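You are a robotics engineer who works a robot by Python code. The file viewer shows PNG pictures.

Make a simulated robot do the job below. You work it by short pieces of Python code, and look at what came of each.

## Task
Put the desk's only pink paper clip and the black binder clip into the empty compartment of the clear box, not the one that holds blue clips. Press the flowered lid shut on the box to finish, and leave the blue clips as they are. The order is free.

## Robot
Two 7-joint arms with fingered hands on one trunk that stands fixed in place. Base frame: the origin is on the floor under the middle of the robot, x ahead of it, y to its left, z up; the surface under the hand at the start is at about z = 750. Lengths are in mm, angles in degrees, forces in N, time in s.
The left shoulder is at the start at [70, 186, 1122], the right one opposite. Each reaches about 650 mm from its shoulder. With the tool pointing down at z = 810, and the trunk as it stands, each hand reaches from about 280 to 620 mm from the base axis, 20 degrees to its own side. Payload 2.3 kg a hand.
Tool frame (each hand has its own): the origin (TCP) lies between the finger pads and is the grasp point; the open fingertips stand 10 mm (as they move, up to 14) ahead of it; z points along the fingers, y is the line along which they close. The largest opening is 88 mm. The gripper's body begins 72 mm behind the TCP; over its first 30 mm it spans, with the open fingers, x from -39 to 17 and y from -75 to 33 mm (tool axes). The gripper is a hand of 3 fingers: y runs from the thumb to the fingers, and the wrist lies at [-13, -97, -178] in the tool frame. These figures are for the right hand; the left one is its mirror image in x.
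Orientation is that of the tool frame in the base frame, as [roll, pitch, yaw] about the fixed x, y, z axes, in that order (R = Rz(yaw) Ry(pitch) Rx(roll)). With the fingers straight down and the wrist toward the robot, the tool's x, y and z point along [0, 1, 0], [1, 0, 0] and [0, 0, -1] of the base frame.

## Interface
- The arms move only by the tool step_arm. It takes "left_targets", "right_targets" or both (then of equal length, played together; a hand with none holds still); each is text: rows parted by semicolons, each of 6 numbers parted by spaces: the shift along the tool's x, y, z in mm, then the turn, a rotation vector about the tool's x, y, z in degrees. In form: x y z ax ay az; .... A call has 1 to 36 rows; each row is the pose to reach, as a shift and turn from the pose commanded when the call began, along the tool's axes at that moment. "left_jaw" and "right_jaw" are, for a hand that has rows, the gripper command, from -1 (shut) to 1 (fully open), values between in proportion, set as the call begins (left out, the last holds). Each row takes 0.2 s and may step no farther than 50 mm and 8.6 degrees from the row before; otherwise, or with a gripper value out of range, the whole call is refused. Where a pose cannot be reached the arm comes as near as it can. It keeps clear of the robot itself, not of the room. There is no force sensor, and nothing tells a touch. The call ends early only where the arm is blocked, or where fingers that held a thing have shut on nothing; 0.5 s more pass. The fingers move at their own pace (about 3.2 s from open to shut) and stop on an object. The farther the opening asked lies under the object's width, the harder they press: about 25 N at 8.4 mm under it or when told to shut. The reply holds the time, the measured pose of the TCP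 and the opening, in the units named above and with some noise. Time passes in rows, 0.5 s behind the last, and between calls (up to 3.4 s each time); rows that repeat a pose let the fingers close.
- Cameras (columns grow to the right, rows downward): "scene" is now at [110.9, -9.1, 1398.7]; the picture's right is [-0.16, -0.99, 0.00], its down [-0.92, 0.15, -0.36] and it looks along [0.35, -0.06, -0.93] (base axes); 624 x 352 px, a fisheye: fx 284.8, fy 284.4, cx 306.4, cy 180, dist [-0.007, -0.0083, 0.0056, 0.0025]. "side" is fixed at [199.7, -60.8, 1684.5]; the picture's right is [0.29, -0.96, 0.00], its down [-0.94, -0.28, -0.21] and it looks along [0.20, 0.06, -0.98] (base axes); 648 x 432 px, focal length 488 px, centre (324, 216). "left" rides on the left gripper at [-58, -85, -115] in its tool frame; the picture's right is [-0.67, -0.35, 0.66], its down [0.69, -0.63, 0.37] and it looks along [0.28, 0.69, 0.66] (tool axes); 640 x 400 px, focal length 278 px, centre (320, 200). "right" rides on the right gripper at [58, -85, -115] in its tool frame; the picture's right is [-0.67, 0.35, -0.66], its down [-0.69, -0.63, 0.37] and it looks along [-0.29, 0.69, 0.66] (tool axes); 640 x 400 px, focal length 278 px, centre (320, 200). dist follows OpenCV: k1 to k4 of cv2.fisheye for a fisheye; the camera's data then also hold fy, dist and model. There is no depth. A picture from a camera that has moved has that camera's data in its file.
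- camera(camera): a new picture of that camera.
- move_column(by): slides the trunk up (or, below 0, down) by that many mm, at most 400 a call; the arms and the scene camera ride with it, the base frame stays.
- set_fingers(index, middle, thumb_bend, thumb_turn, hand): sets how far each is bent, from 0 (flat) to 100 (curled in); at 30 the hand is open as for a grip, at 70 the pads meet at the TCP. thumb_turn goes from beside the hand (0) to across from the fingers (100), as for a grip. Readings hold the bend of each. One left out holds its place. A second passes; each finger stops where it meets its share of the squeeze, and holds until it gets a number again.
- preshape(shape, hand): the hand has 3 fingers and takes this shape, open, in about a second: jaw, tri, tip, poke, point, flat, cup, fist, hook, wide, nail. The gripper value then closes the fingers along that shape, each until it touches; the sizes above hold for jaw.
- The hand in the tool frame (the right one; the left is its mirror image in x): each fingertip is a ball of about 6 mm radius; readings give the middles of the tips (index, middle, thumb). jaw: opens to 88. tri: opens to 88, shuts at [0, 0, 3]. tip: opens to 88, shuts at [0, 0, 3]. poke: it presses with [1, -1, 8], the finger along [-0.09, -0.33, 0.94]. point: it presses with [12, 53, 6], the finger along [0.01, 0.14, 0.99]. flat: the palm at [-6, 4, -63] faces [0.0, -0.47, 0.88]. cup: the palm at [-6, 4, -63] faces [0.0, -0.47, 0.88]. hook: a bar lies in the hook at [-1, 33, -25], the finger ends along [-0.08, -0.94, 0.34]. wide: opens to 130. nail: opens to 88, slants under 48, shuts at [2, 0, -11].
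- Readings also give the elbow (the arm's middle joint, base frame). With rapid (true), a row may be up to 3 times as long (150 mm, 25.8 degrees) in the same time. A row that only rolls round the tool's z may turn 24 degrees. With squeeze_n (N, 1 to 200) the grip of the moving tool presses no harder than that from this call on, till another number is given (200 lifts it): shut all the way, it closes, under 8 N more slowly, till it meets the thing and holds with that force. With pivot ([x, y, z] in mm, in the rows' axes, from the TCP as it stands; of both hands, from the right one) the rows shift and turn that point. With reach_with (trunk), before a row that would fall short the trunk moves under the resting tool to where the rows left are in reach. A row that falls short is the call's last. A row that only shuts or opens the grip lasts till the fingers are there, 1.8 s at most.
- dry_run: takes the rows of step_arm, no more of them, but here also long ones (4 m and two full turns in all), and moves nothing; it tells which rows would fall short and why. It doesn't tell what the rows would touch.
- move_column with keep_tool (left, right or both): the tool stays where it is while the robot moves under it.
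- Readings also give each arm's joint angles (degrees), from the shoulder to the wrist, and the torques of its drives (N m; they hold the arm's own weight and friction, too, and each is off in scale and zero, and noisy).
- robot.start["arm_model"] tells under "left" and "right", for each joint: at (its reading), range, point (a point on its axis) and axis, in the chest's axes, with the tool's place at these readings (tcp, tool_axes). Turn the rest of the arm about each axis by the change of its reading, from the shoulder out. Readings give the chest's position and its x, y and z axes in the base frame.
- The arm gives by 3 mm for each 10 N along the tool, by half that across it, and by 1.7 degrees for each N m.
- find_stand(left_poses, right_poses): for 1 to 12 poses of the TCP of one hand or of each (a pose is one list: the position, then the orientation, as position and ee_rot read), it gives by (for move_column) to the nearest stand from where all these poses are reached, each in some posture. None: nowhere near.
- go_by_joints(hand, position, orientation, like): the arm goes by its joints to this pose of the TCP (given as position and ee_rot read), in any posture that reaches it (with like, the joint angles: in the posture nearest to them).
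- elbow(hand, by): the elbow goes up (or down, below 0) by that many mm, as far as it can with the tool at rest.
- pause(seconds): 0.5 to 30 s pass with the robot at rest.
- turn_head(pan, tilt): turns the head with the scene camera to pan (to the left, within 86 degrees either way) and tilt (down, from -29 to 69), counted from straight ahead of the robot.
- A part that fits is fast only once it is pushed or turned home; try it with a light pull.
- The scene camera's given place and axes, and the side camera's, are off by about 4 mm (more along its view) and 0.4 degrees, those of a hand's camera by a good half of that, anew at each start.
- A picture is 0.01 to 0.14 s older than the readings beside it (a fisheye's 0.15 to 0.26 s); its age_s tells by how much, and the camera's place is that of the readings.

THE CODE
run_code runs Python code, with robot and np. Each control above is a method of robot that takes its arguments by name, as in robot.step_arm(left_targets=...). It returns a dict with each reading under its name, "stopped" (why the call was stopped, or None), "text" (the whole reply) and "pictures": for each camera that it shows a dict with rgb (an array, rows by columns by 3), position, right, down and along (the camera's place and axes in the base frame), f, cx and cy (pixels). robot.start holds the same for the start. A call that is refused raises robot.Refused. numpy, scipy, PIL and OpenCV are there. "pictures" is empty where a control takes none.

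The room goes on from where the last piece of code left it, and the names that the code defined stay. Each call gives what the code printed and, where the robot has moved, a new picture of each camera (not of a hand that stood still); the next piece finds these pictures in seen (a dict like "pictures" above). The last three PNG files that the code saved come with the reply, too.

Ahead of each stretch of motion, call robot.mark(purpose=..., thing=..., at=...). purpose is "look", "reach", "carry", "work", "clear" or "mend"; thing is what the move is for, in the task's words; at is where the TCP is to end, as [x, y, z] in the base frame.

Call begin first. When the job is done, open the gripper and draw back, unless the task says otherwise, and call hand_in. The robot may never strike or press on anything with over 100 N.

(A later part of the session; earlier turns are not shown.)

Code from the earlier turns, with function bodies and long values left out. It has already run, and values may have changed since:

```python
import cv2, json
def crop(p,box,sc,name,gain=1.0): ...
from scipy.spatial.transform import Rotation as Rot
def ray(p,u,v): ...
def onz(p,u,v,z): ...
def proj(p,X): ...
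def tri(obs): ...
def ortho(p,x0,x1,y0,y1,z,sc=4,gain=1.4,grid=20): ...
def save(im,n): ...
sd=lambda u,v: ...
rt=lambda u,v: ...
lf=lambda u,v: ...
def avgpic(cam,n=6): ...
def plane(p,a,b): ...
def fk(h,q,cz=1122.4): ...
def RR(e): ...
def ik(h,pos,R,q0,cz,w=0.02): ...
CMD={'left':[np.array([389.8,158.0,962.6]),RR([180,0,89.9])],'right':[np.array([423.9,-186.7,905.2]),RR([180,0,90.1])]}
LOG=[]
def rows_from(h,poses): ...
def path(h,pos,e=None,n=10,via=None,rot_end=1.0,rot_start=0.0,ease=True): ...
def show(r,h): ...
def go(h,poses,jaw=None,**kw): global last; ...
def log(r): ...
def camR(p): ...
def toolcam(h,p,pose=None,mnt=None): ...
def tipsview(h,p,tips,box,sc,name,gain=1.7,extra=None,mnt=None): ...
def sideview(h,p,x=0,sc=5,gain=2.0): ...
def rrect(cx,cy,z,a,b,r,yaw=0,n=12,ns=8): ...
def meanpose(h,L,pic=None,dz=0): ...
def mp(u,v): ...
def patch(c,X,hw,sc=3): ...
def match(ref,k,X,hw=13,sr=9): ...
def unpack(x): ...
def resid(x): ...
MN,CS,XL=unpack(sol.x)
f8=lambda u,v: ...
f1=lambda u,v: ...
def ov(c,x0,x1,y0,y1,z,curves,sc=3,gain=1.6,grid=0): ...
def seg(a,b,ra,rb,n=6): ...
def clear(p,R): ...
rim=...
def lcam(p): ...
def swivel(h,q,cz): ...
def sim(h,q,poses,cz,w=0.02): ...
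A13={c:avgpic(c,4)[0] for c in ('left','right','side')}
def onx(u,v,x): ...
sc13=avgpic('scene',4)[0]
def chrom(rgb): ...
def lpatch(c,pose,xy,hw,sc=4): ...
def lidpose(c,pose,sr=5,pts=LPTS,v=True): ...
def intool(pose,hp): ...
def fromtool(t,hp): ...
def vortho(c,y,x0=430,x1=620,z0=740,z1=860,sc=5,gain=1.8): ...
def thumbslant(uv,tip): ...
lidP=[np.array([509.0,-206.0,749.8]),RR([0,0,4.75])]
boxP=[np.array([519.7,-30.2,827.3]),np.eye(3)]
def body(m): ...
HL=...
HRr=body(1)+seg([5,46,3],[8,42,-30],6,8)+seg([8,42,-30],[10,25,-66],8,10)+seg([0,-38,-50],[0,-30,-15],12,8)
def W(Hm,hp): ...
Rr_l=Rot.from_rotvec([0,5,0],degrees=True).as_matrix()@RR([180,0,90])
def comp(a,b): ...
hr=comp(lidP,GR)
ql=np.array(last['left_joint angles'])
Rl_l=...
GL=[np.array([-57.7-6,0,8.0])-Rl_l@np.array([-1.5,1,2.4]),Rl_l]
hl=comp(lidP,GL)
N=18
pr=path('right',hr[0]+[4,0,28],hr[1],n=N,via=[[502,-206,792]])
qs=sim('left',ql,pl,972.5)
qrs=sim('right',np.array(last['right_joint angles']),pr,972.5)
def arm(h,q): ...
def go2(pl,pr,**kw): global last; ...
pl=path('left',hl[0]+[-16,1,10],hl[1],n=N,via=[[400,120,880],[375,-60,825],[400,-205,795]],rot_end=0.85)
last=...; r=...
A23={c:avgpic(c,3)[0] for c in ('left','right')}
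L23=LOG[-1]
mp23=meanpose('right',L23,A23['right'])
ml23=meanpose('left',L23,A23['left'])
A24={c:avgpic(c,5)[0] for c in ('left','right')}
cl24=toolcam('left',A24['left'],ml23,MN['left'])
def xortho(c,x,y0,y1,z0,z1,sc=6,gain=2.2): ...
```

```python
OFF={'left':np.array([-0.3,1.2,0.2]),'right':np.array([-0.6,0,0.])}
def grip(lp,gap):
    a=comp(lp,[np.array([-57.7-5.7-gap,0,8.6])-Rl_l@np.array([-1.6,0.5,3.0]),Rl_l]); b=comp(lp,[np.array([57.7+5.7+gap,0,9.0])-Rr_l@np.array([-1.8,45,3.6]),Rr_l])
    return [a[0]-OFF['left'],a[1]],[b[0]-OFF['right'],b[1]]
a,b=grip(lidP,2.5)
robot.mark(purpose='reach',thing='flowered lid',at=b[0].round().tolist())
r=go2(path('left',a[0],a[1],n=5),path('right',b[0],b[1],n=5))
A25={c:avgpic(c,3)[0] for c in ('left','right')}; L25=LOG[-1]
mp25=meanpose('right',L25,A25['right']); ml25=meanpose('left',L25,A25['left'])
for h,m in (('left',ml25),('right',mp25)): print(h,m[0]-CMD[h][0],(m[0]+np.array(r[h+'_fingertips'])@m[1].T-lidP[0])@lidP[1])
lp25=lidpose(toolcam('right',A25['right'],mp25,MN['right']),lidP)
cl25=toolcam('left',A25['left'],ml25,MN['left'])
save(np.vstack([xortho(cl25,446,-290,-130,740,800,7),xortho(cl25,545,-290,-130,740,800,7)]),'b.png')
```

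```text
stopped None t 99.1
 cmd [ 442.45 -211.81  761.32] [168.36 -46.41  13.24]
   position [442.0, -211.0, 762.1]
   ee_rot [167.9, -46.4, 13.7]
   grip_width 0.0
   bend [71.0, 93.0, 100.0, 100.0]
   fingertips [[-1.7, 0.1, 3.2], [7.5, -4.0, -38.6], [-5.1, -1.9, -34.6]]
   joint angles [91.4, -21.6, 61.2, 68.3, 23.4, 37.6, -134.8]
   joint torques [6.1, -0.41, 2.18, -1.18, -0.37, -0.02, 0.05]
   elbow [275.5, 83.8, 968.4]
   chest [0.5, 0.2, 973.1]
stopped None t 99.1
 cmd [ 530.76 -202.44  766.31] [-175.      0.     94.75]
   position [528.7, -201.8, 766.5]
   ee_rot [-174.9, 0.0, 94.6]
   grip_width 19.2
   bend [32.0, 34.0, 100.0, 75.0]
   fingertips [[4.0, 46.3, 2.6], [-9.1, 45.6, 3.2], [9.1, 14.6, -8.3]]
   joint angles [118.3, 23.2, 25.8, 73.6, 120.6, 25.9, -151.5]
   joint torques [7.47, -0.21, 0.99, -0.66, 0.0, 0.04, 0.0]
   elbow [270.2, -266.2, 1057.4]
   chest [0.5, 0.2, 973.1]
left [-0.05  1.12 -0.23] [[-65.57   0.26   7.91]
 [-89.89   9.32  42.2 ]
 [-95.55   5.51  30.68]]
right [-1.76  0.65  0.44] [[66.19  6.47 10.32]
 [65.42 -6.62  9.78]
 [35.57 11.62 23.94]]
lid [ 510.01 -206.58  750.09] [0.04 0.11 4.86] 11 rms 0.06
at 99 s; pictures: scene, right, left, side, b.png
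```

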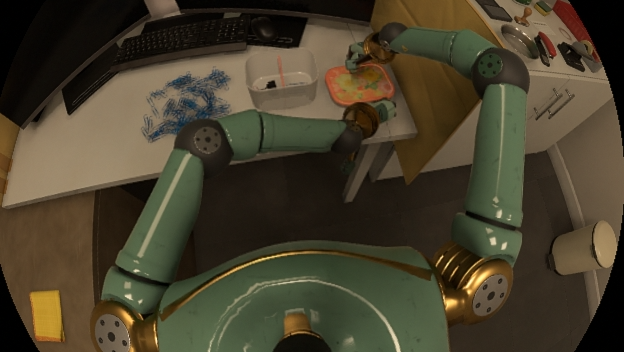

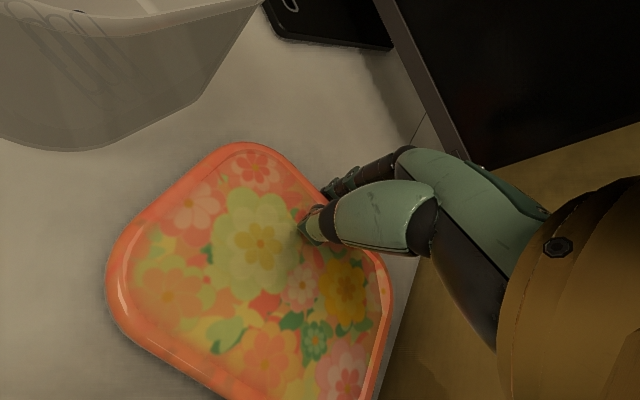

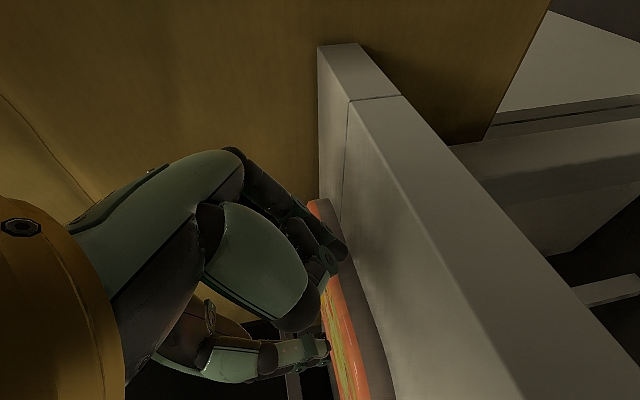

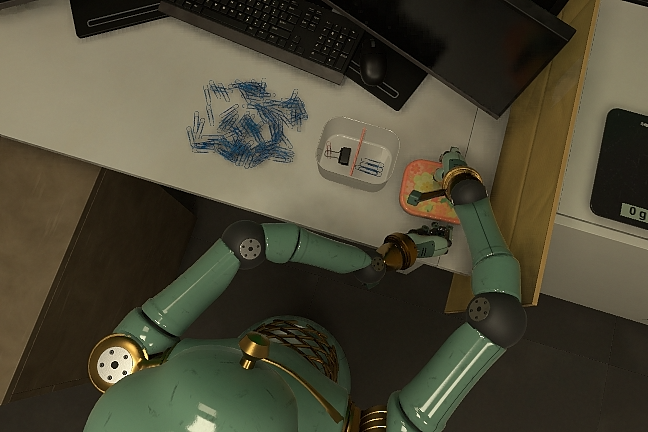

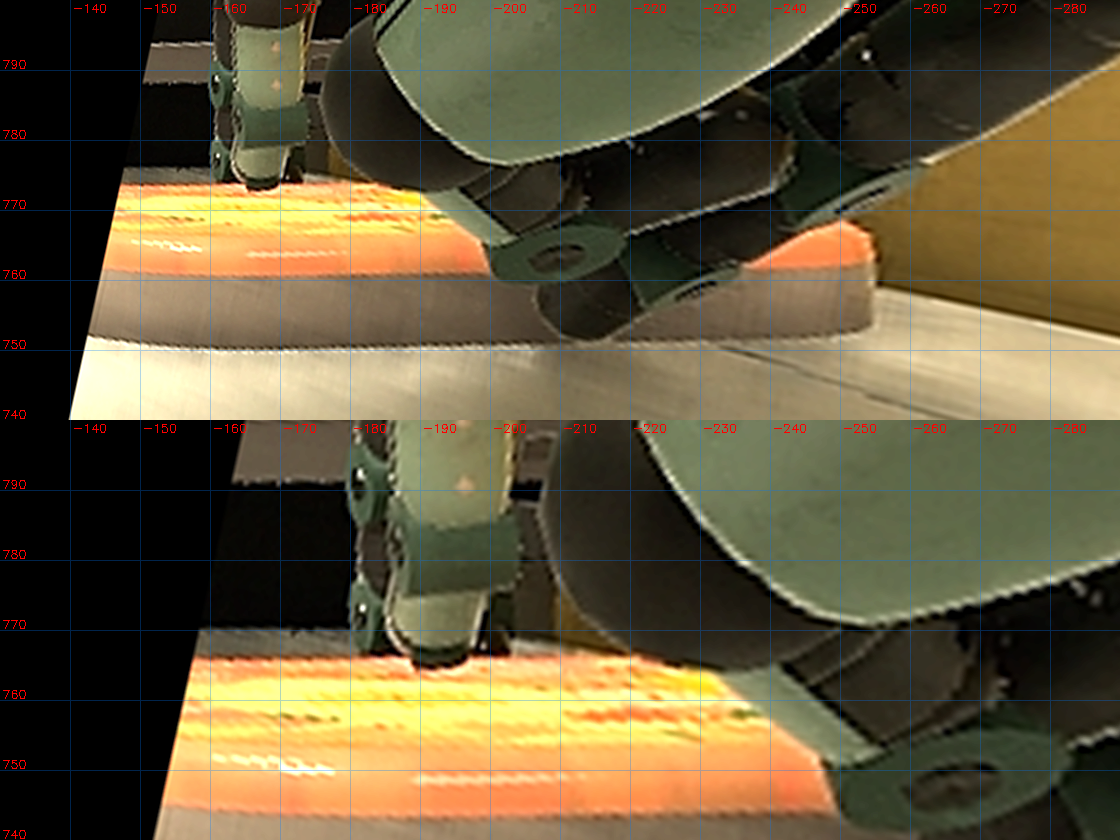

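```python
r=robot.set_fingers(hand='right',thumb_bend=100); log(r); last=r; show(r,'right')
A26={c:avgpic(c,3)[0] for c in ('left','right')}
save(xortho(toolcam('left',A26['left'],ml25,MN['left']),545,-290,-130,740,820,7),'b.png')
mp26=meanpose('right',LOG[-1],A26['right']); print(mp26[0]-CMD['right'][0])
lp26=lidpose(toolcam('right',A26['right'],mp26,MN['right']),lidP)
print((mp26[0]+np.array(r['right_fingertips'])@mp26[1].T-lp26[0])@lp26[1])
```

```text
stopped None t 100.4
 cmd [ 530.76 -202.44  766.31] [-175.      0.     94.75]
   position [528.4, -201.8, 766.0]
   ee_rot [-174.9, 0.0, 94.5]
   grip_width 19.7
   bend [32.0, 34.0, 100.0, 74.0]
   fingertips [[4.0, 46.3, 2.6], [-9.1, 45.6, 3.2], [10.1, 13.8, -9.0]]
   joint angles [118.3, 23.1, 25.6, 73.6, 120.5, 25.7, -151.2]
   joint torques [5.16, -0.88, 1.63, -1.37, -0.06, -0.27, 0.0]
   elbow [269.9, -268.3, 1058.2]
   chest [0.5, -0.0, 973.4]
[-1.97  0.66  0.14]
lid [ 509.38 -205.98  750.11] [0.01 0.1  4.95] 11 rms 0.06
[[65.61  6.23  9.82]
 [64.78 -6.86  9.28]
 [34.26 12.53 24.15]]
at 100 s; pictures: scene, side, b.png
```

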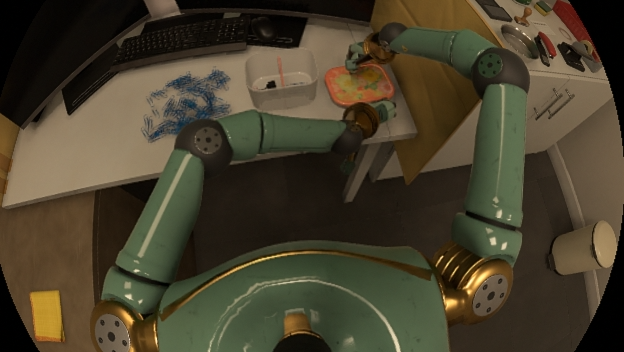

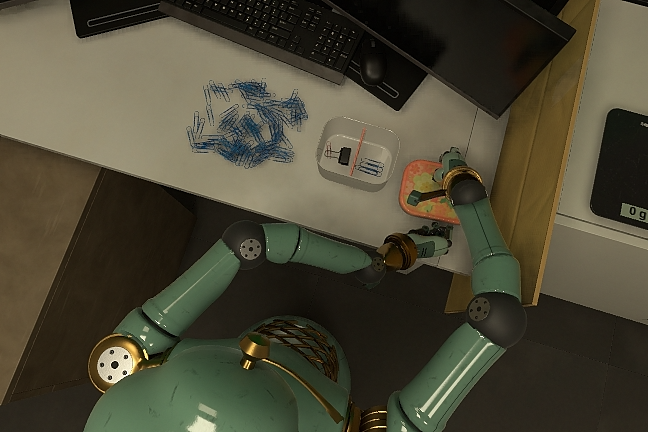

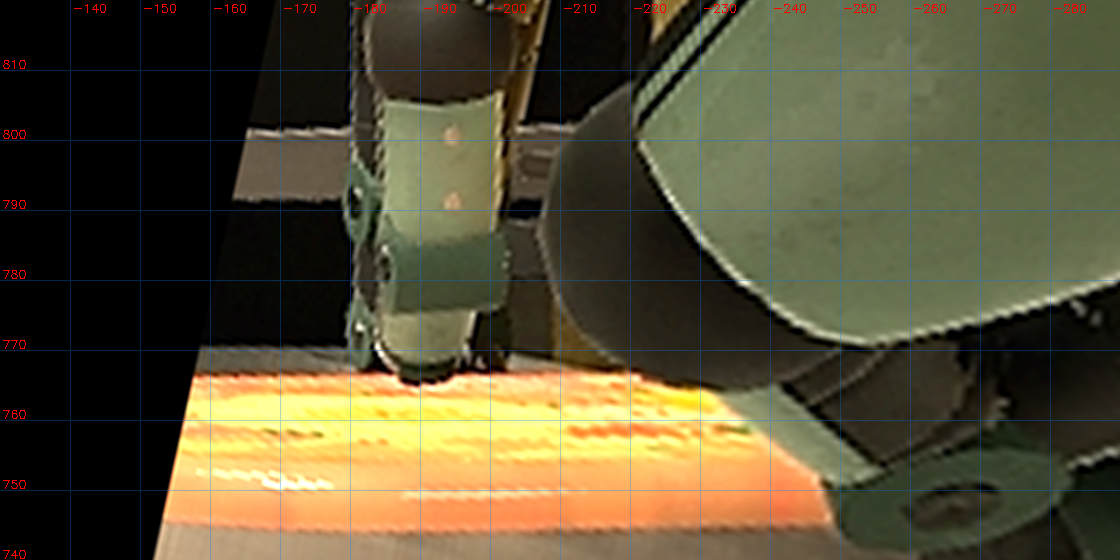

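```python
Rr_l=Rot.from_rotvec([0,8,0],degrees=True).as_matrix()@RR([180,0,90])
OFF={'left':np.array([-0.3,1.2,0.0]),'right':np.array([-0.9,0.2,0.3])}
GAP=-2.6
a,b=grip(lidP,GAP)
r=go2(path('left',a[0],a[1],n=3),path('right',b[0],b[1],n=3))
def look(guess,n=3):
    global AA,mL,mR
    AA={c:avgpic(c,n)[0] for c in ('left','right')}
    mR=meanpose('right',LOG[-1],AA['right']); mL=meanpose('left',LOG[-1],AA['left'])
    lp=lidpose(toolcam('right',AA['right'],mR,MN['right']),guess(mR) if callable(guess) else guess)
    for h,m in (('left',mL),('right',mR)): print(h,'off',m[0]-CMD[h][0],'tips in lid',((m[0]+np.array(last[h+'_fingertips'])@m[1].T-lp[0])@lp[1]).round(1).tolist())
    T=intool(lp,mR); print('in tool',T[0],Rot.from_matrix(Rr_l@T[1]).as_rotvec(degrees=True))
    return lp,T
lp27,T27=look(lidP)
```

```text
stopped None t 101.5
 cmd [ 447.53 -211.39  761.52] [168.36 -46.41  13.24]
   position [445.1, -209.2, 762.9]
   ee_rot [167.8, -46.3, 13.8]
   grip_width 0.0
   bend [71.0, 93.0, 100.0, 100.0]
   fingertips [[-1.9, -0.9, 1.9], [7.5, -4.0, -38.6], [-5.1, -1.9, -34.6]]
   joint angles [91.4, -21.8, 60.7, 66.6, 24.1, 36.0, -135.3]
   joint torques [7.37, 1.19, 2.32, -1.83, -0.46, 0.49, -0.03]
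   elbow [274.7, 83.5, 965.8]
   chest [-1.3, 2.3, 973.1]
stopped None t 101.5
 cmd [ 526.43 -203.02  768.33] [-172.      0.     94.75]
   position [524.1, -199.6, 770.2]
   ee_rot [-172.2, -0.1, 94.6]
   grip_width 21.5
   bend [29.0, 32.0, 100.0, 73.0]
   fingertips [[5.4, 50.1, 2.1], [-9.8, 47.1, 2.5], [11.1, 15.5, -8.0]]
   joint angles [117.0, 23.8, 29.1, 70.4, 122.9, 31.6, -155.7]
   joint torques [4.48, 0.25, 1.43, -0.67, 0.03, 0.07, 0.01]
   elbow [270.2, -269.8, 1053.6]
   chest [-1.3, 2.3, 973.1]
lid [ 510.49 -204.91  750.15] [-0.43 -0.18  4.21] 12 rms 0.13
left off [-1.24  1.88  0.54] tips in lid [[-64.2, 0.6, 9.3], [-87.4, 8.1, 43.1], [-93.1, 4.3, 31.6]]
right off [-1.67  2.42  1.14] tips in lid [[63.9, 9.0, 10.3], [61.0, -6.2, 10.2], [31.0, 14.3, 25.2]]
in tool [ -3.15 -11.82  21.12] [-0.49  0.03 -0.47]
at 101 s; pictures: scene, right, left, side
```

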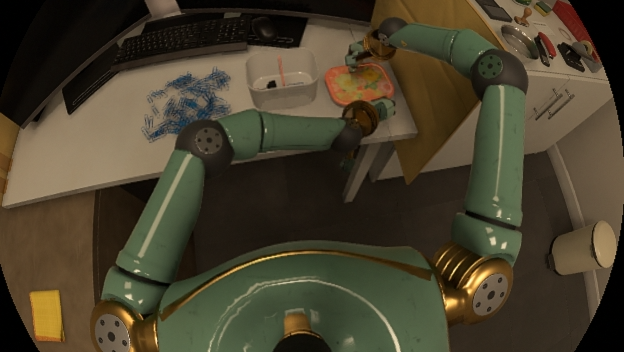

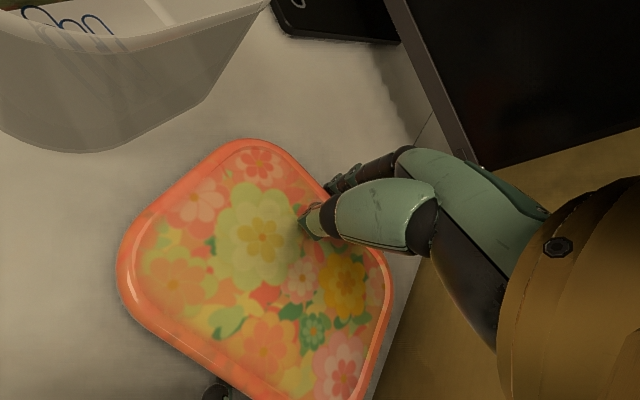

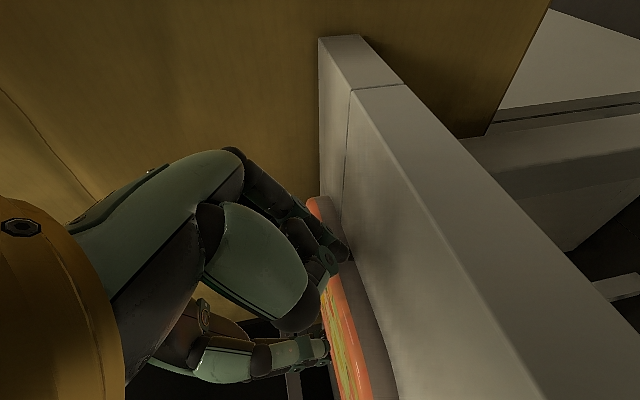

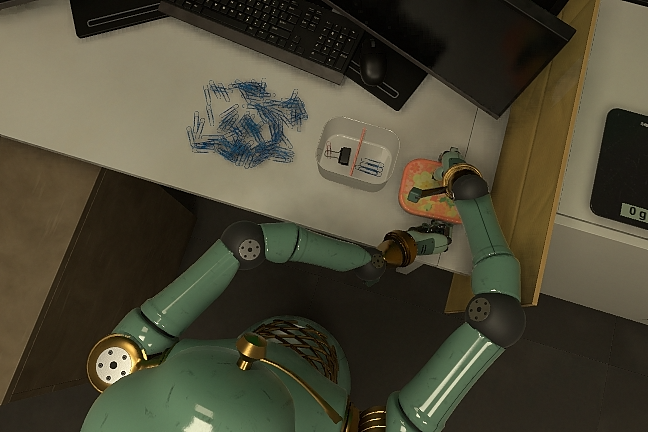

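```python
for l in LOG[-12:]:
    r_=l['r']; print(r_['time'],r_['chest position'],r_['chest axes'][0],r_['chest axes'][2],r_['right_elbow'],r_['right_joint torques'][:4],np.array(r_['left_position'])-l['cmd']['left'][0],np.array(r_['right_position'])-l['cmd']['right'][0])
sB=avgpic('side',5)[0]; scB=avgpic('scene',5)[0]; print(scB['position'],sc13['position'],scB['along']*100,sc13['along']*100)
crop(sB,(450,250,570,370),8,'a.png',1.6); crop(scB,(420,10,560,130),7,'b.png',1.6)
save(np.clip(128+2*(sB['rgb'].astype(int)-A13['side']['rgb']),0,255).astype(np.uint8).repeat(2,0).repeat(2,1),'c.png')
g=lambda p,b:p['rgb'][b[1]:b[3],b[0]:b[2]].astype(np.float32).mean(2)
print(cv2.phaseCorrelate(g(sc13,(190,5,300,60)),g(scB,(190,5,300,60))),cv2.phaseCorrelate(g(A13['side'],(235,320,285,370)),g(sB,(235,320,285,370))))
```

```text
76.0 [3.9, -0.2, 971.3] [1.0, 0.0, -0.0044] [0.0044, 0.001, 1.0] [259.0, -270.5, 1075.1] [5.74, -1.12, 0.22, -0.2] [-1.9  1.8  1.6] [-1.1 -0.1  2.3]
81.1 [5.1, 1.5, 972.6] [1.0, -0.0001, -0.0052] [0.0052, 0.0007, 1.0] [259.0, -270.5, 1075.1] [7.09, -0.57, 1.45, -1.36] [-1.7  1.8  1.4] [ 0.6  0.  -0.5]
84.7 [5.0, 1.4, 972.6] [1.0, 0.0, -0.005] [0.005, 0.0006, 1.0] [253.2, -272.3, 1081.9] [7.34, -1.42, 1.57, -1.53] [-1.7  1.8  1.3] [-1.  -1.7 -1. ]
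86.0 [4.7, 1.5, 972.6] [1.0, 0.0, -0.0047] [0.0047, 0.0008, 1.0] [253.2, -272.3, 1081.9] [6.67, -1.23, 0.74, -0.83] [-1.9  1.8  1.3] [-1.8  0.2  0.7]
87.6 [4.9, 1.4, 972.6] [1.0, 0.0, -0.0049] [0.0049, 0.0007, 1.0] [250.7, -273.0, 1083.5] [6.43, -0.52, 1.69, -1.55] [-1.9  1.8  1.5] [-0.7 -1.1  0.2]
89.3 [5.1, 1.4, 972.6] [1.0, 0.0, -0.0051] [0.0051, 0.0006, 1.0] [250.7, -273.0, 1083.5] [6.83, -0.93, 1.38, -1.35] [-1.7  1.8  1.3] [-0.5 -1.2 -0.1]
94.1 [4.3, -2.6, 971.8] [1.0, 0.0, -0.0056] [0.0056, -0.0025, 1.0] [258.5, -273.4, 1068.8] [7.38, -0.98, 1.84, -1.52] [-0.18  2.07  0.83] [-0.91 -0.27  0.8 ]
96.0 [4.3, -2.8, 971.8] [1.0, 0.0, -0.0056] [0.0056, -0.0027, 1.0] [260.1, -274.7, 1069.5] [6.91, -1.09, 1.8, -1.65] [-0.18  1.67  0.83] [-0.61 -0.97 -0.5 ]
96.8 [4.4, -2.7, 971.9] [1.0, 0.0, -0.0056] [0.0056, -0.0026, 1.0] [259.8, -268.9, 1073.6] [7.52, -0.37, 1.53, -1.27] [-0.08  1.77  0.73] [-0.81 -0.87 -0.5 ]
99.1 [0.5, 0.2, 973.1] [1.0, 0.0, -0.0005] [0.0005, 0.0003, 1.0] [270.2, -266.2, 1057.4] [7.47, -0.21, 0.99, -0.66] [-0.45  0.81  0.78] [-2.06  0.64  0.19]
100.4 [0.5, -0.0, 973.4] [1.0, -0.0003, -0.0004] [0.0004, 0.0001, 1.0] [269.9, -268.3, 1058.2] [5.16, -0.88, 1.63, -1.37] [-0.75  0.31  0.48] [-2.36  0.64 -0.31]
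101.5 [-1.3, 2.3, 973.1] [1.0, 0.0, 0.0004] [-0.0004, 0.0016, 1.0] [270.2, -269.8, 1053.6] [4.48, 0.25, 1.43, -0.67] [-2.43  2.19  1.38] [-2.33  3.42  1.87]
[ 105.1   -7.2 1249.4] [ 112.    -8.4 1248.3] [ 35.79  -6.06 -93.18] [ 35.27  -5.96 -93.38]
((0.15134922364629233, 0.029073964139374908), 1.0000482760535345) ((-5.411233688242273, 10.207281941003968), 0.7813575805664063)
at 101 s; pictures: a.png, b.png, c.png
```

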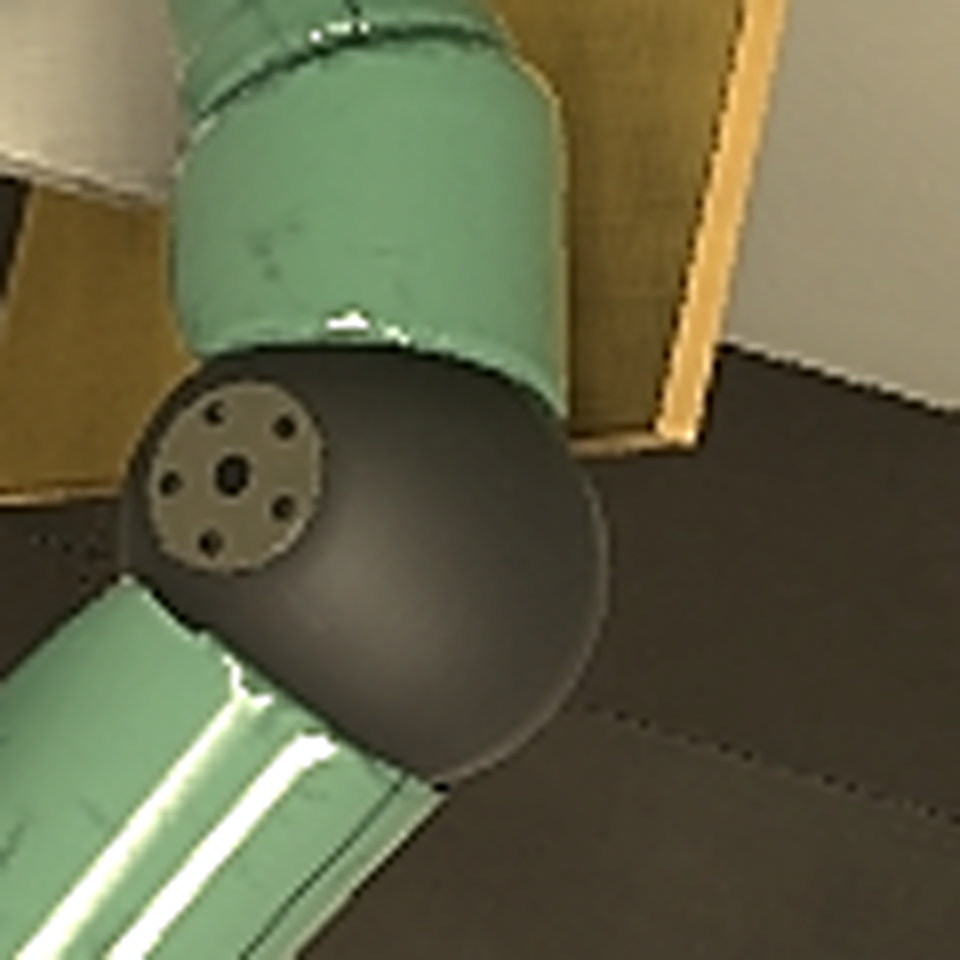

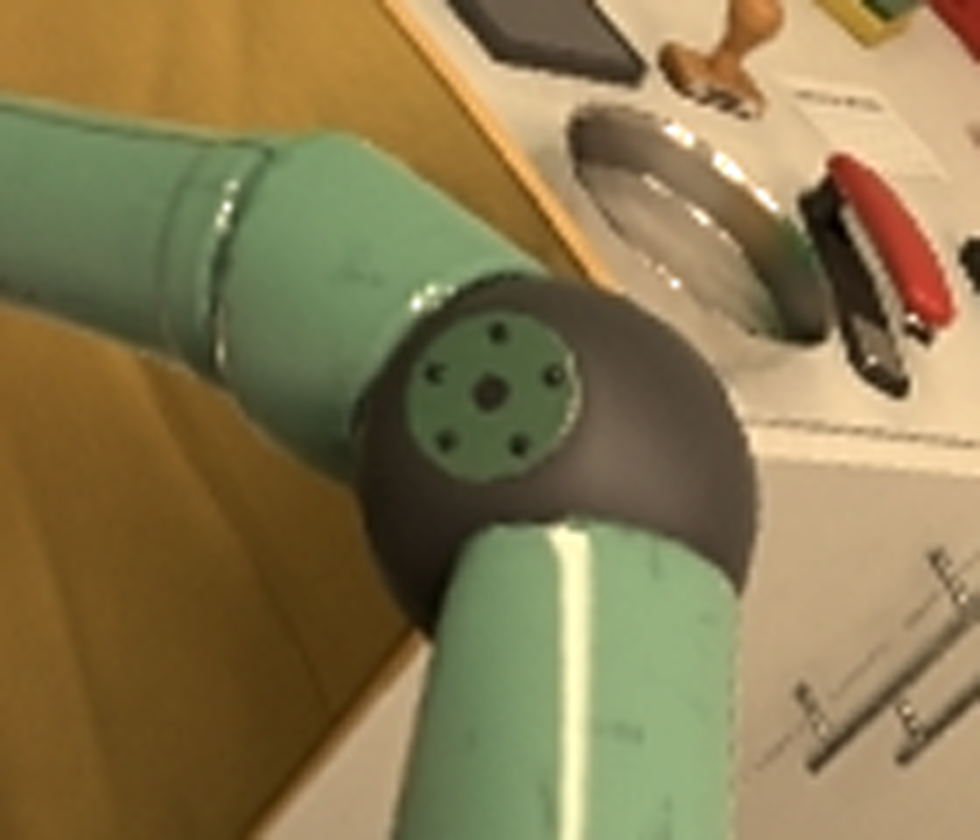

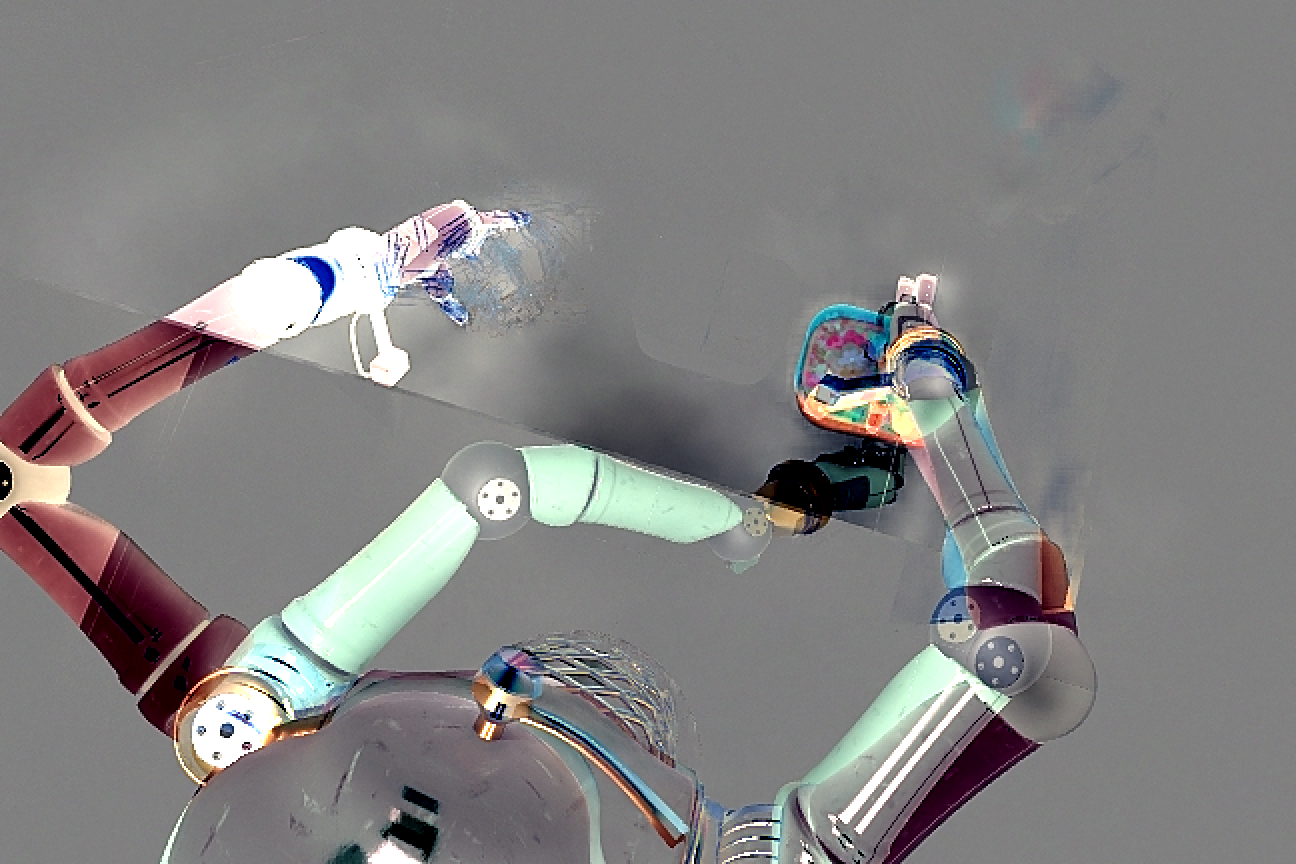

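```python
robot.mark(purpose='mend',thing='flowered lid',at=CMD['right'][0].round().tolist())
r=robot.elbow(hand='right',by=16); log(r); last=r; show(r,'right'); show(r,'left'); print(r['chest axes'],r['text'][-150:])
lp27,T27=look(lidP)
```

```text
stopped None t 102.5
 cmd [ 526.43 -203.02  768.33] [-172.      0.     94.75]
   position [526.0, -202.6, 769.4]
   ee_rot [-172.4, -0.1, 94.7]
   grip_width 20.7
   bend [32.0, 32.0, 100.0, 73.0]
   fingertips [[4.8, 49.1, 2.2], [-8.3, 47.1, 3.9], [10.8, 14.8, -8.0]]
   joint angles [121.9, 15.7, 14.2, 72.6, 147.5, 23.8, -168.7]
   joint torques [5.96, -0.85, 0.17, -0.42, -0.01, 0.62, 0.0]
   elbow [268.9, -239.4, 1069.1]
   chest [5.4, -2.1, 970.7]
stopped None t 102.5
 cmd [ 447.53 -211.39  761.52] [168.36 -46.41  13.24]
   position [446.1, -211.9, 762.3]
   ee_rot [167.9, -46.4, 13.7]
   grip_width 0.0
   bend [71.0, 93.0, 100.0, 100.0]
   fingertips [[-2.4, 0.4, 2.0], [7.5, -4.0, -38.6], [-5.1, -1.9, -34.6]]
   joint angles [92.1, -21.4, 61.2, 68.5, 23.6, 37.4, -134.8]
   joint torques [7.15, 1.48, 2.09, -2.32, -0.5, 0.52, -0.09]
   elbow [273.4, 83.8, 968.2]
   chest [5.4, -2.1, 970.7]
[[1.0, 0.0, -0.0051], [0.0, 1.0, 0.0022], [0.0051, -0.0022, 1.0]] , 310.0]
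chest position: [5.4, -2.1, 970.7]
chest axes: [[1.0, 0.0, -0.0051], [0.0, 1.0, 0.0022], [0.0051, -0.0022, 1.0]]
head pan, tilt: [-9.4, 68.8]
lid [ 510.87 -206.52  750.69] [-0.16  0.44  4.98] 12 rms 0.13
left off [-0.6   0.11 -0.05] tips in lid [[-64.3, -0.1, 7.2], [-87.5, 9.3, 41.0], [-93.1, 5.5, 29.4]]
right off [-0.72  0.42  0.56] tips in lid [[63.4, 7.2, 10.0], [61.2, -5.9, 8.5], [30.7, 13.3, 24.4]]
in tool [ -2.72 -12.54  20.06] [-0.28  0.75  0.24]
at 103 s; pictures: scene, side
```

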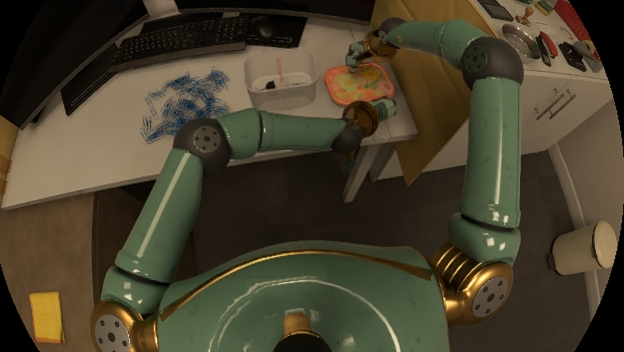

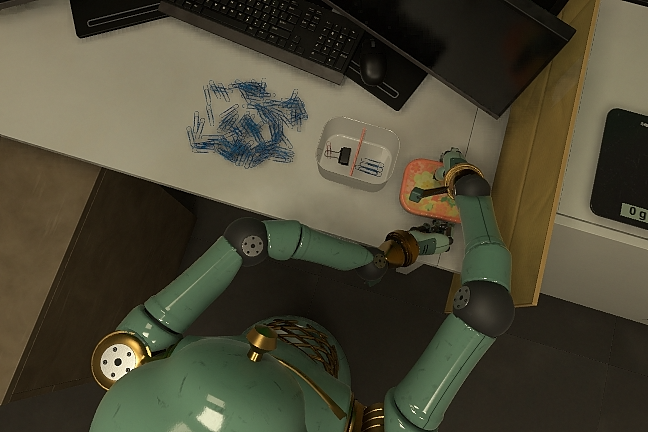

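```python
CMD['lid']=[lidP[0].copy(),lidP[1].copy()]
def lidrows(ps,g0,g1):
    n=len(ps); G=[grip(list(p),g0+(g1-g0)*min(1,(i+1)/min(n,2))) for i,p in enumerate(ps)]
    return [g[0] for g in G],[g[1] for g in G]
full=path('lid',boxP[0]+[0,0,8],np.eye(3),n=20,via=[lidP[0]+[0,0,70],lidP[0]+[0,10,125],boxP[0]+[0,-20,35]])
a,b=lidrows(full,GAP,-3.2)
d=robot.dry_run(left_targets=rows_from('left',a),right_targets=rows_from('right',b))['text'];print(d)
def golid(ps,g1=None):
    global GAP
    a,b=lidrows(ps,GAP,GAP if g1 is None else g1)
    r=go2(a,b); CMD['lid']=list(ps[-1])
    if g1 is not None: GAP=g1
    return r
if d.startswith('every'):
    robot.mark(purpose='carry',thing='flowered lid',at=b[-1][0].round().tolist())
    r=golid([(lidP[0]+[0,0,z],lidP[1]) for z in (1.5,4,8,13,18)],-3.2)
    lp28,T28=look(lambda m:fromtool(T27,m))
    save(xortho(toolcam('left',AA['left'],mL,MN['left']),450,-290,-130,740,820,7),'b.png')
```

```text
every row is in reach
left fingertips at the last pose, as now bent (base frame): [[457.0, -29.0, 844.0], [434.0, -21.0, 879.0], [428.0, -24.0, 867.0]]
right fingertips at the last pose, as now bent (base frame): [[583.0, -24.0, 844.0], [582.0, -38.0, 842.0], [552.0, -18.0, 859.0]]
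stopped None t 104.0
 cmd [ 448.13 -211.34  779.52] [168.36 -46.41  13.24]
   position [447.4, -212.7, 780.4]
   ee_rot [168.0, -46.2, 13.6]
   grip_width 0.0
   bend [73.0, 93.0, 100.0, 100.0]
   fingertips [[-3.5, -4.1, 0.4], [7.5, -4.0, -38.6], [-5.1, -1.9, -34.6]]
   joint angles [96.0, -20.9, 62.4, 70.6, 27.6, 37.5, -136.1]
   joint torques [7.02, 2.6, 1.6, -3.0, -0.62, 0.74, -0.16]
   elbow [275.4, 82.0, 983.5]
   chest [5.8, -2.3, 970.3]
stopped None t 104.0
 cmd [ 525.83 -203.07  786.33] [-172.      0.     94.75]
   position [526.9, -202.8, 785.3]
   ee_rot [-172.3, -0.1, 94.7]
   grip_width 19.5
   bend [32.0, 35.0, 100.0, 66.0]
   fingertips [[5.4, 46.1, 2.9], [-9.4, 45.0, 2.2], [15.2, 17.5, -9.9]]
   joint angles [123.5, 19.2, 19.9, 72.8, 137.6, 28.8, -162.9]
   joint torques [6.75, -0.11, 0.52, -0.06, 0.06, 0.58, 0.03]
   elbow [264.0, -252.0, 1074.9]
   chest [5.8, -2.3, 970.3]
lid [ 509.08 -205.66  767.77] [-6.45  1.1   2.18] 11 rms 0.06
left off [-0.55 -0.28  0.03] tips in lid [[-64.1, -0.9, 7.0], [-86.0, -0.9, 41.1], [-91.3, -3.6, 29.1]]
right off [ 0.12  0.57 -0.4 ] tips in lid [[61.8, 8.8, 11.4], [61.4, -6.0, 10.6], [34.4, 15.5, 28.3]]
in tool [ -1.79 -14.47  20.3 ] [-6.51  1.6  -2.54]
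at 104 s; pictures: scene, right, left, side, b.png
```

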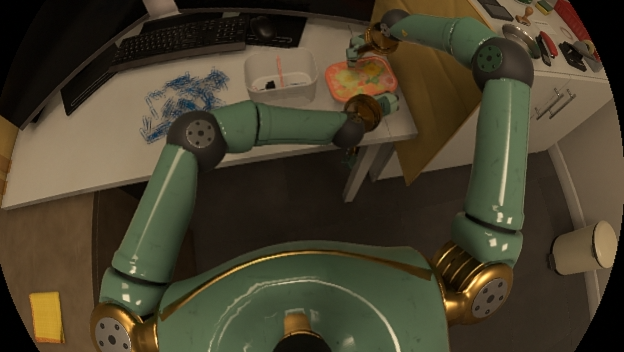

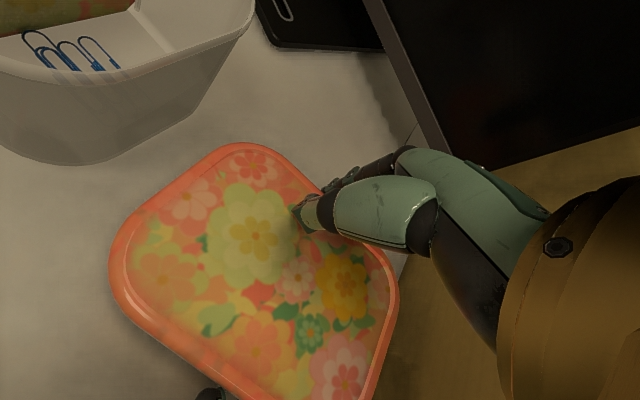

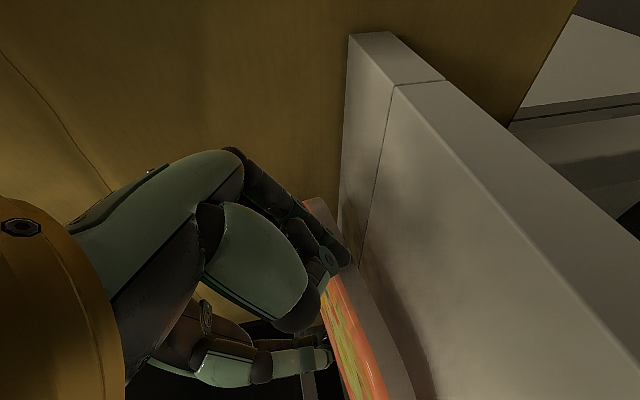

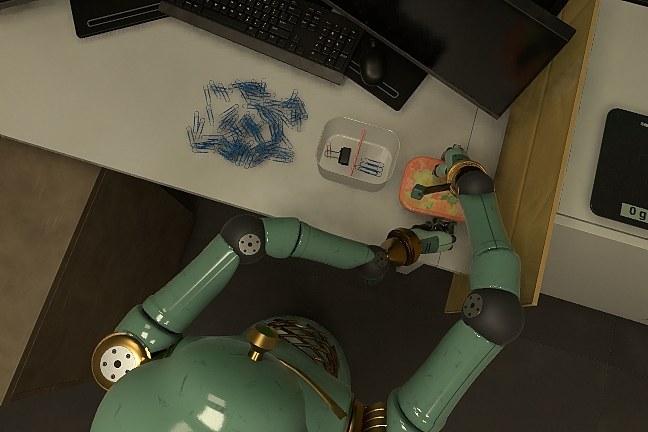

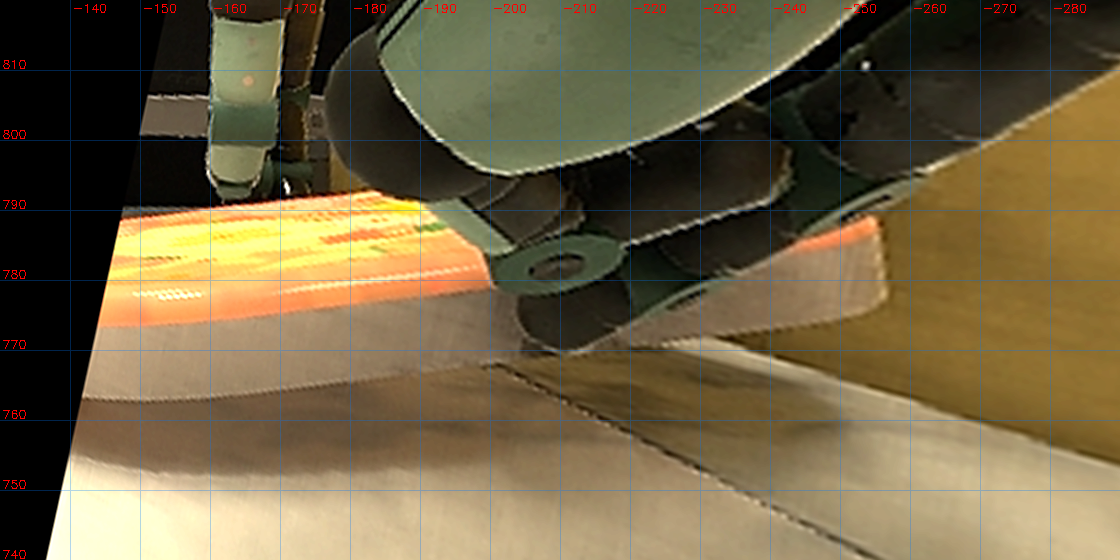

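```python
lp29,T29=look(lp28)
print(robot.dry_run(left_targets='0 0 0 0 0 0',right_targets='0 0 0 0 0 0')['text'])
tipsview('left',AA['left'],last['left_fingertips'],(280,190,400,320),8,'a.png',2.6,mnt=MN['left'])
```

```text
lid [ 509.08 -205.66  767.76] [-6.45  1.12  2.17] 11 rms 0.06
left off [-0.49 -0.27  0.03] tips in lid [[-64.1, -0.9, 7.0], [-86.0, -0.9, 41.0], [-91.2, -3.6, 29.0]]
right off [ 0.12  0.57 -0.4 ] tips in lid [[61.8, 8.8, 11.5], [61.4, -6.0, 10.6], [34.4, 15.5, 28.3]]
in tool [ -1.8  -14.47  20.31] [-6.52  1.62 -2.54]
every row is in reach
left fingertips at the last pose, as now bent (base frame): [[445.0, -206.0, 777.0], [423.0, -204.0, 812.0], [418.0, -208.0, 800.0]]
right fingertips at the last pose, as now bent (base frame): [[570.0, -195.0, 776.0], [570.0, -209.0, 776.0], [541.0, -186.0, 793.0]]
at 104 s; pictures: scene, side, a.png
```

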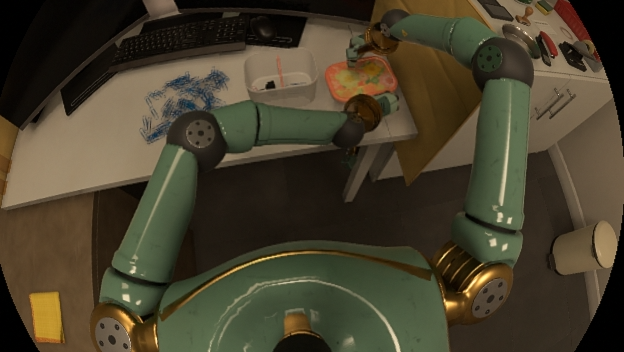

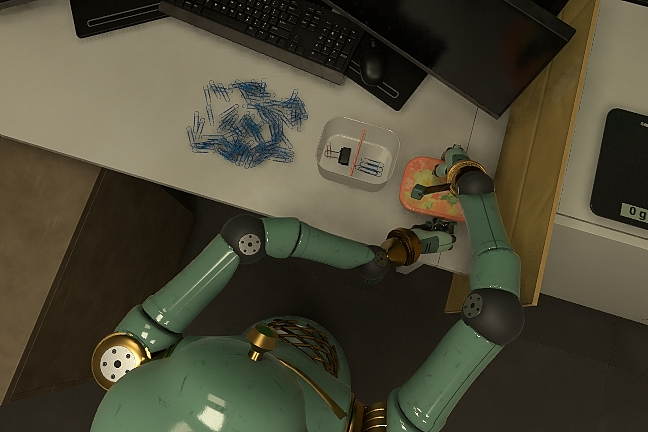

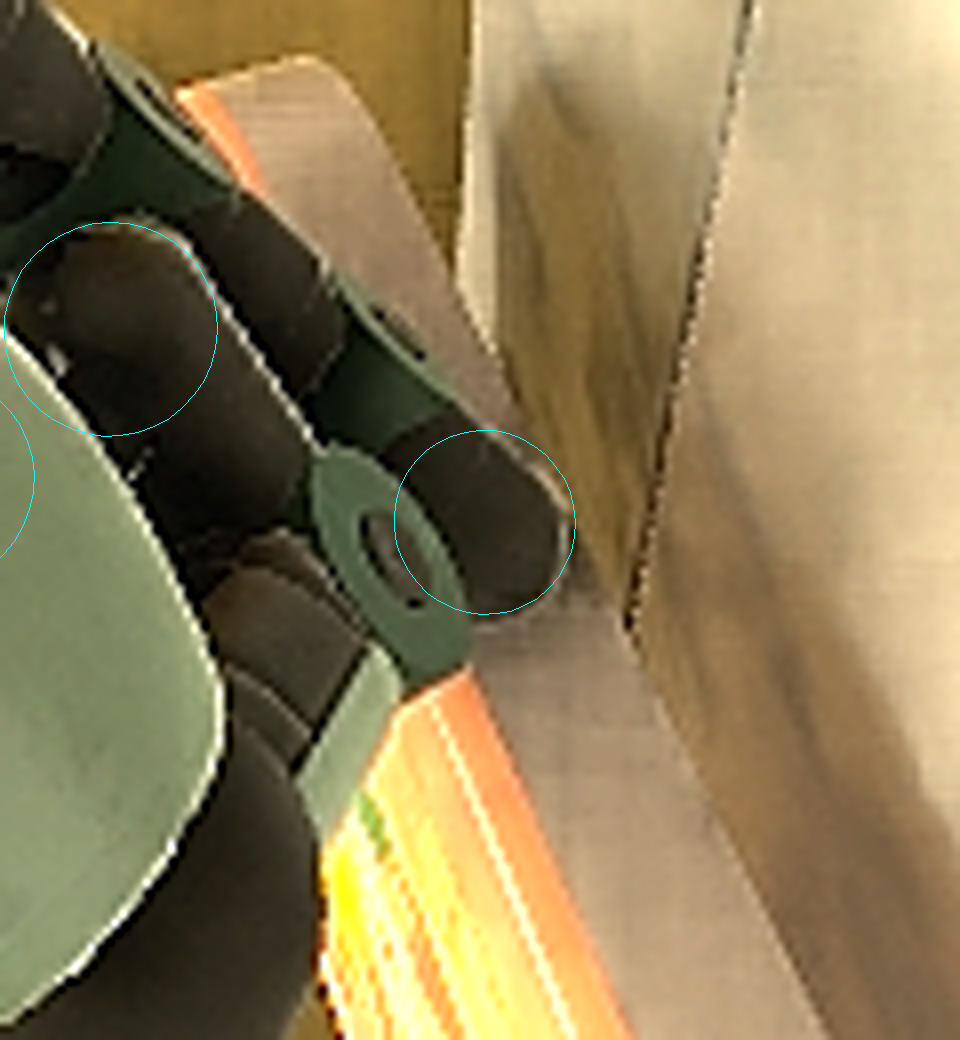

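```python
def inv(a): return [-a[1].T@a[0],a[1].T]
delta=comp(inv(CMD['lid']),lp29)
tg=comp([boxP[0]+[0,0,13],np.eye(3)],inv(delta)); p0=CMD['lid'][0]
full=path('lid',tg[0],tg[1],n=22,via=[p0+[0,4,60],p0+[0,12,112],tg[0]+[0,-45,16]],rot_start=0.35,rot_end=0.9)
for p in full[::2]:
    l=comp(list(p),delta); e=l[0]+l[1]@np.array([0,76,0]); print(l[0].round(0),'left end',e.round(0))
a,b=lidrows(full,GAP,GAP)
d=robot.dry_run(left_targets=rows_from('left',a),right_targets=rows_from('right',b))['text'];print(d)
if d.startswith('every'):
    r=golid(full)
    lp30,T30=look(lambda m:fromtool(T29,m))
    save(xortho(toolcam('left',AA['left'],mL,MN['left']),463,-120,60,790,870,7),'b.png')
    save(ov(toolcam('right',AA['right'],mR,MN['right']),440,600,-120,60,827.3,[(rim,(255,0,0))],sc=5),'a.png')
```

```text
[ 509. -205.  772.] left end [ 506. -130.  764.]
[ 509. -204.  786.] left end [ 506. -129.  777.]
[ 509. -201.  804.] left end [ 506. -125.  795.]
[ 510. -193.  823.] left end [ 507. -118.  815.]
[ 511. -179.  840.] left end [ 508. -104.  832.]
[ 512. -157.  851.] left end [510. -81. 845.]
[ 515. -127.  856.] left end [513. -52. 851.]
[517. -96. 855.] left end [516. -20. 852.]
[518. -68. 850.] left end [518.   8. 849.]
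[519. -46. 845.] left end [519.  30. 845.]
[520. -34. 841.] left end [520.  42. 841.]
every row is in reach
left fingertips at the last pose, as now bent (base frame): [[455.0, -28.0, 848.0], [433.0, -30.0, 882.0], [427.0, -32.0, 870.0]]
right fingertips at the last pose, as now bent (base frame): [[582.0, -23.0, 851.0], [580.0, -37.0, 849.0], [552.0, -15.0, 868.0]]
stopped None t 109.0
 cmd [458.39 -34.77 850.42] [177.54 -48.5    4.29]
   position [457.7, -34.3, 850.2]
   ee_rot [177.5, -48.5, 4.3]
   grip_width 0.0
   bend [74.0, 93.0, 100.0, 100.0]
   fingertips [[-2.9, -6.3, -0.2], [7.5, -4.0, -38.6], [-5.1, -1.9, -34.6]]
   joint angles [118.8, 19.9, 58.6, 112.7, 33.5, 32.3, -146.2]
   joint torques [7.42, 0.33, 2.65, -2.06, -0.35, 0.34, -0.05]
   elbow [270.0, 242.9, 1068.0]
   chest [5.4, 0.3, 971.8]
stopped None t 109.0
 cmd [536.14 -30.36 859.34] [-173.54   -6.37   92.66]
   position [535.6, -29.2, 858.8]
   ee_rot [-173.3, -6.4, 92.5]
   grip_width 21.1
   bend [32.0, 34.0, 100.0, 64.0]
   fingertips [[5.2, 48.4, 2.4], [-12.7, 46.5, 2.4], [15.2, 16.4, -9.9]]
   joint angles [121.8, -0.1, 40.5, 55.5, 131.3, 47.6, -140.5]
   joint torques [7.33, 0.61, 1.49, -1.38, 0.14, -0.04, -0.02]
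   elbow [273.3, -171.6, 1078.8]
   chest [5.4, 0.3, 971.8]
lid [520.36 -31.07 839.64] [-9.28 -0.   -2.48] 11 rms 0.05
left off [-0.24  0.57 -0.67] tips in lid [[-64.6, -1.1, 8.0], [-86.2, -9.6, 40.4], [-91.3, -10.5, 28.1]]
right off [-0.26  1.13 -0.07] tips in lid [[62.5, 10.6, 14.0], [62.2, -6.8, 9.3], [31.6, 13.3, 31.7]]
in tool [ -3.32 -13.24  21.04] [-15.72   1.31  -4.86]
at 109 s; pictures: scene, right, left, side, b.png, a.png
```

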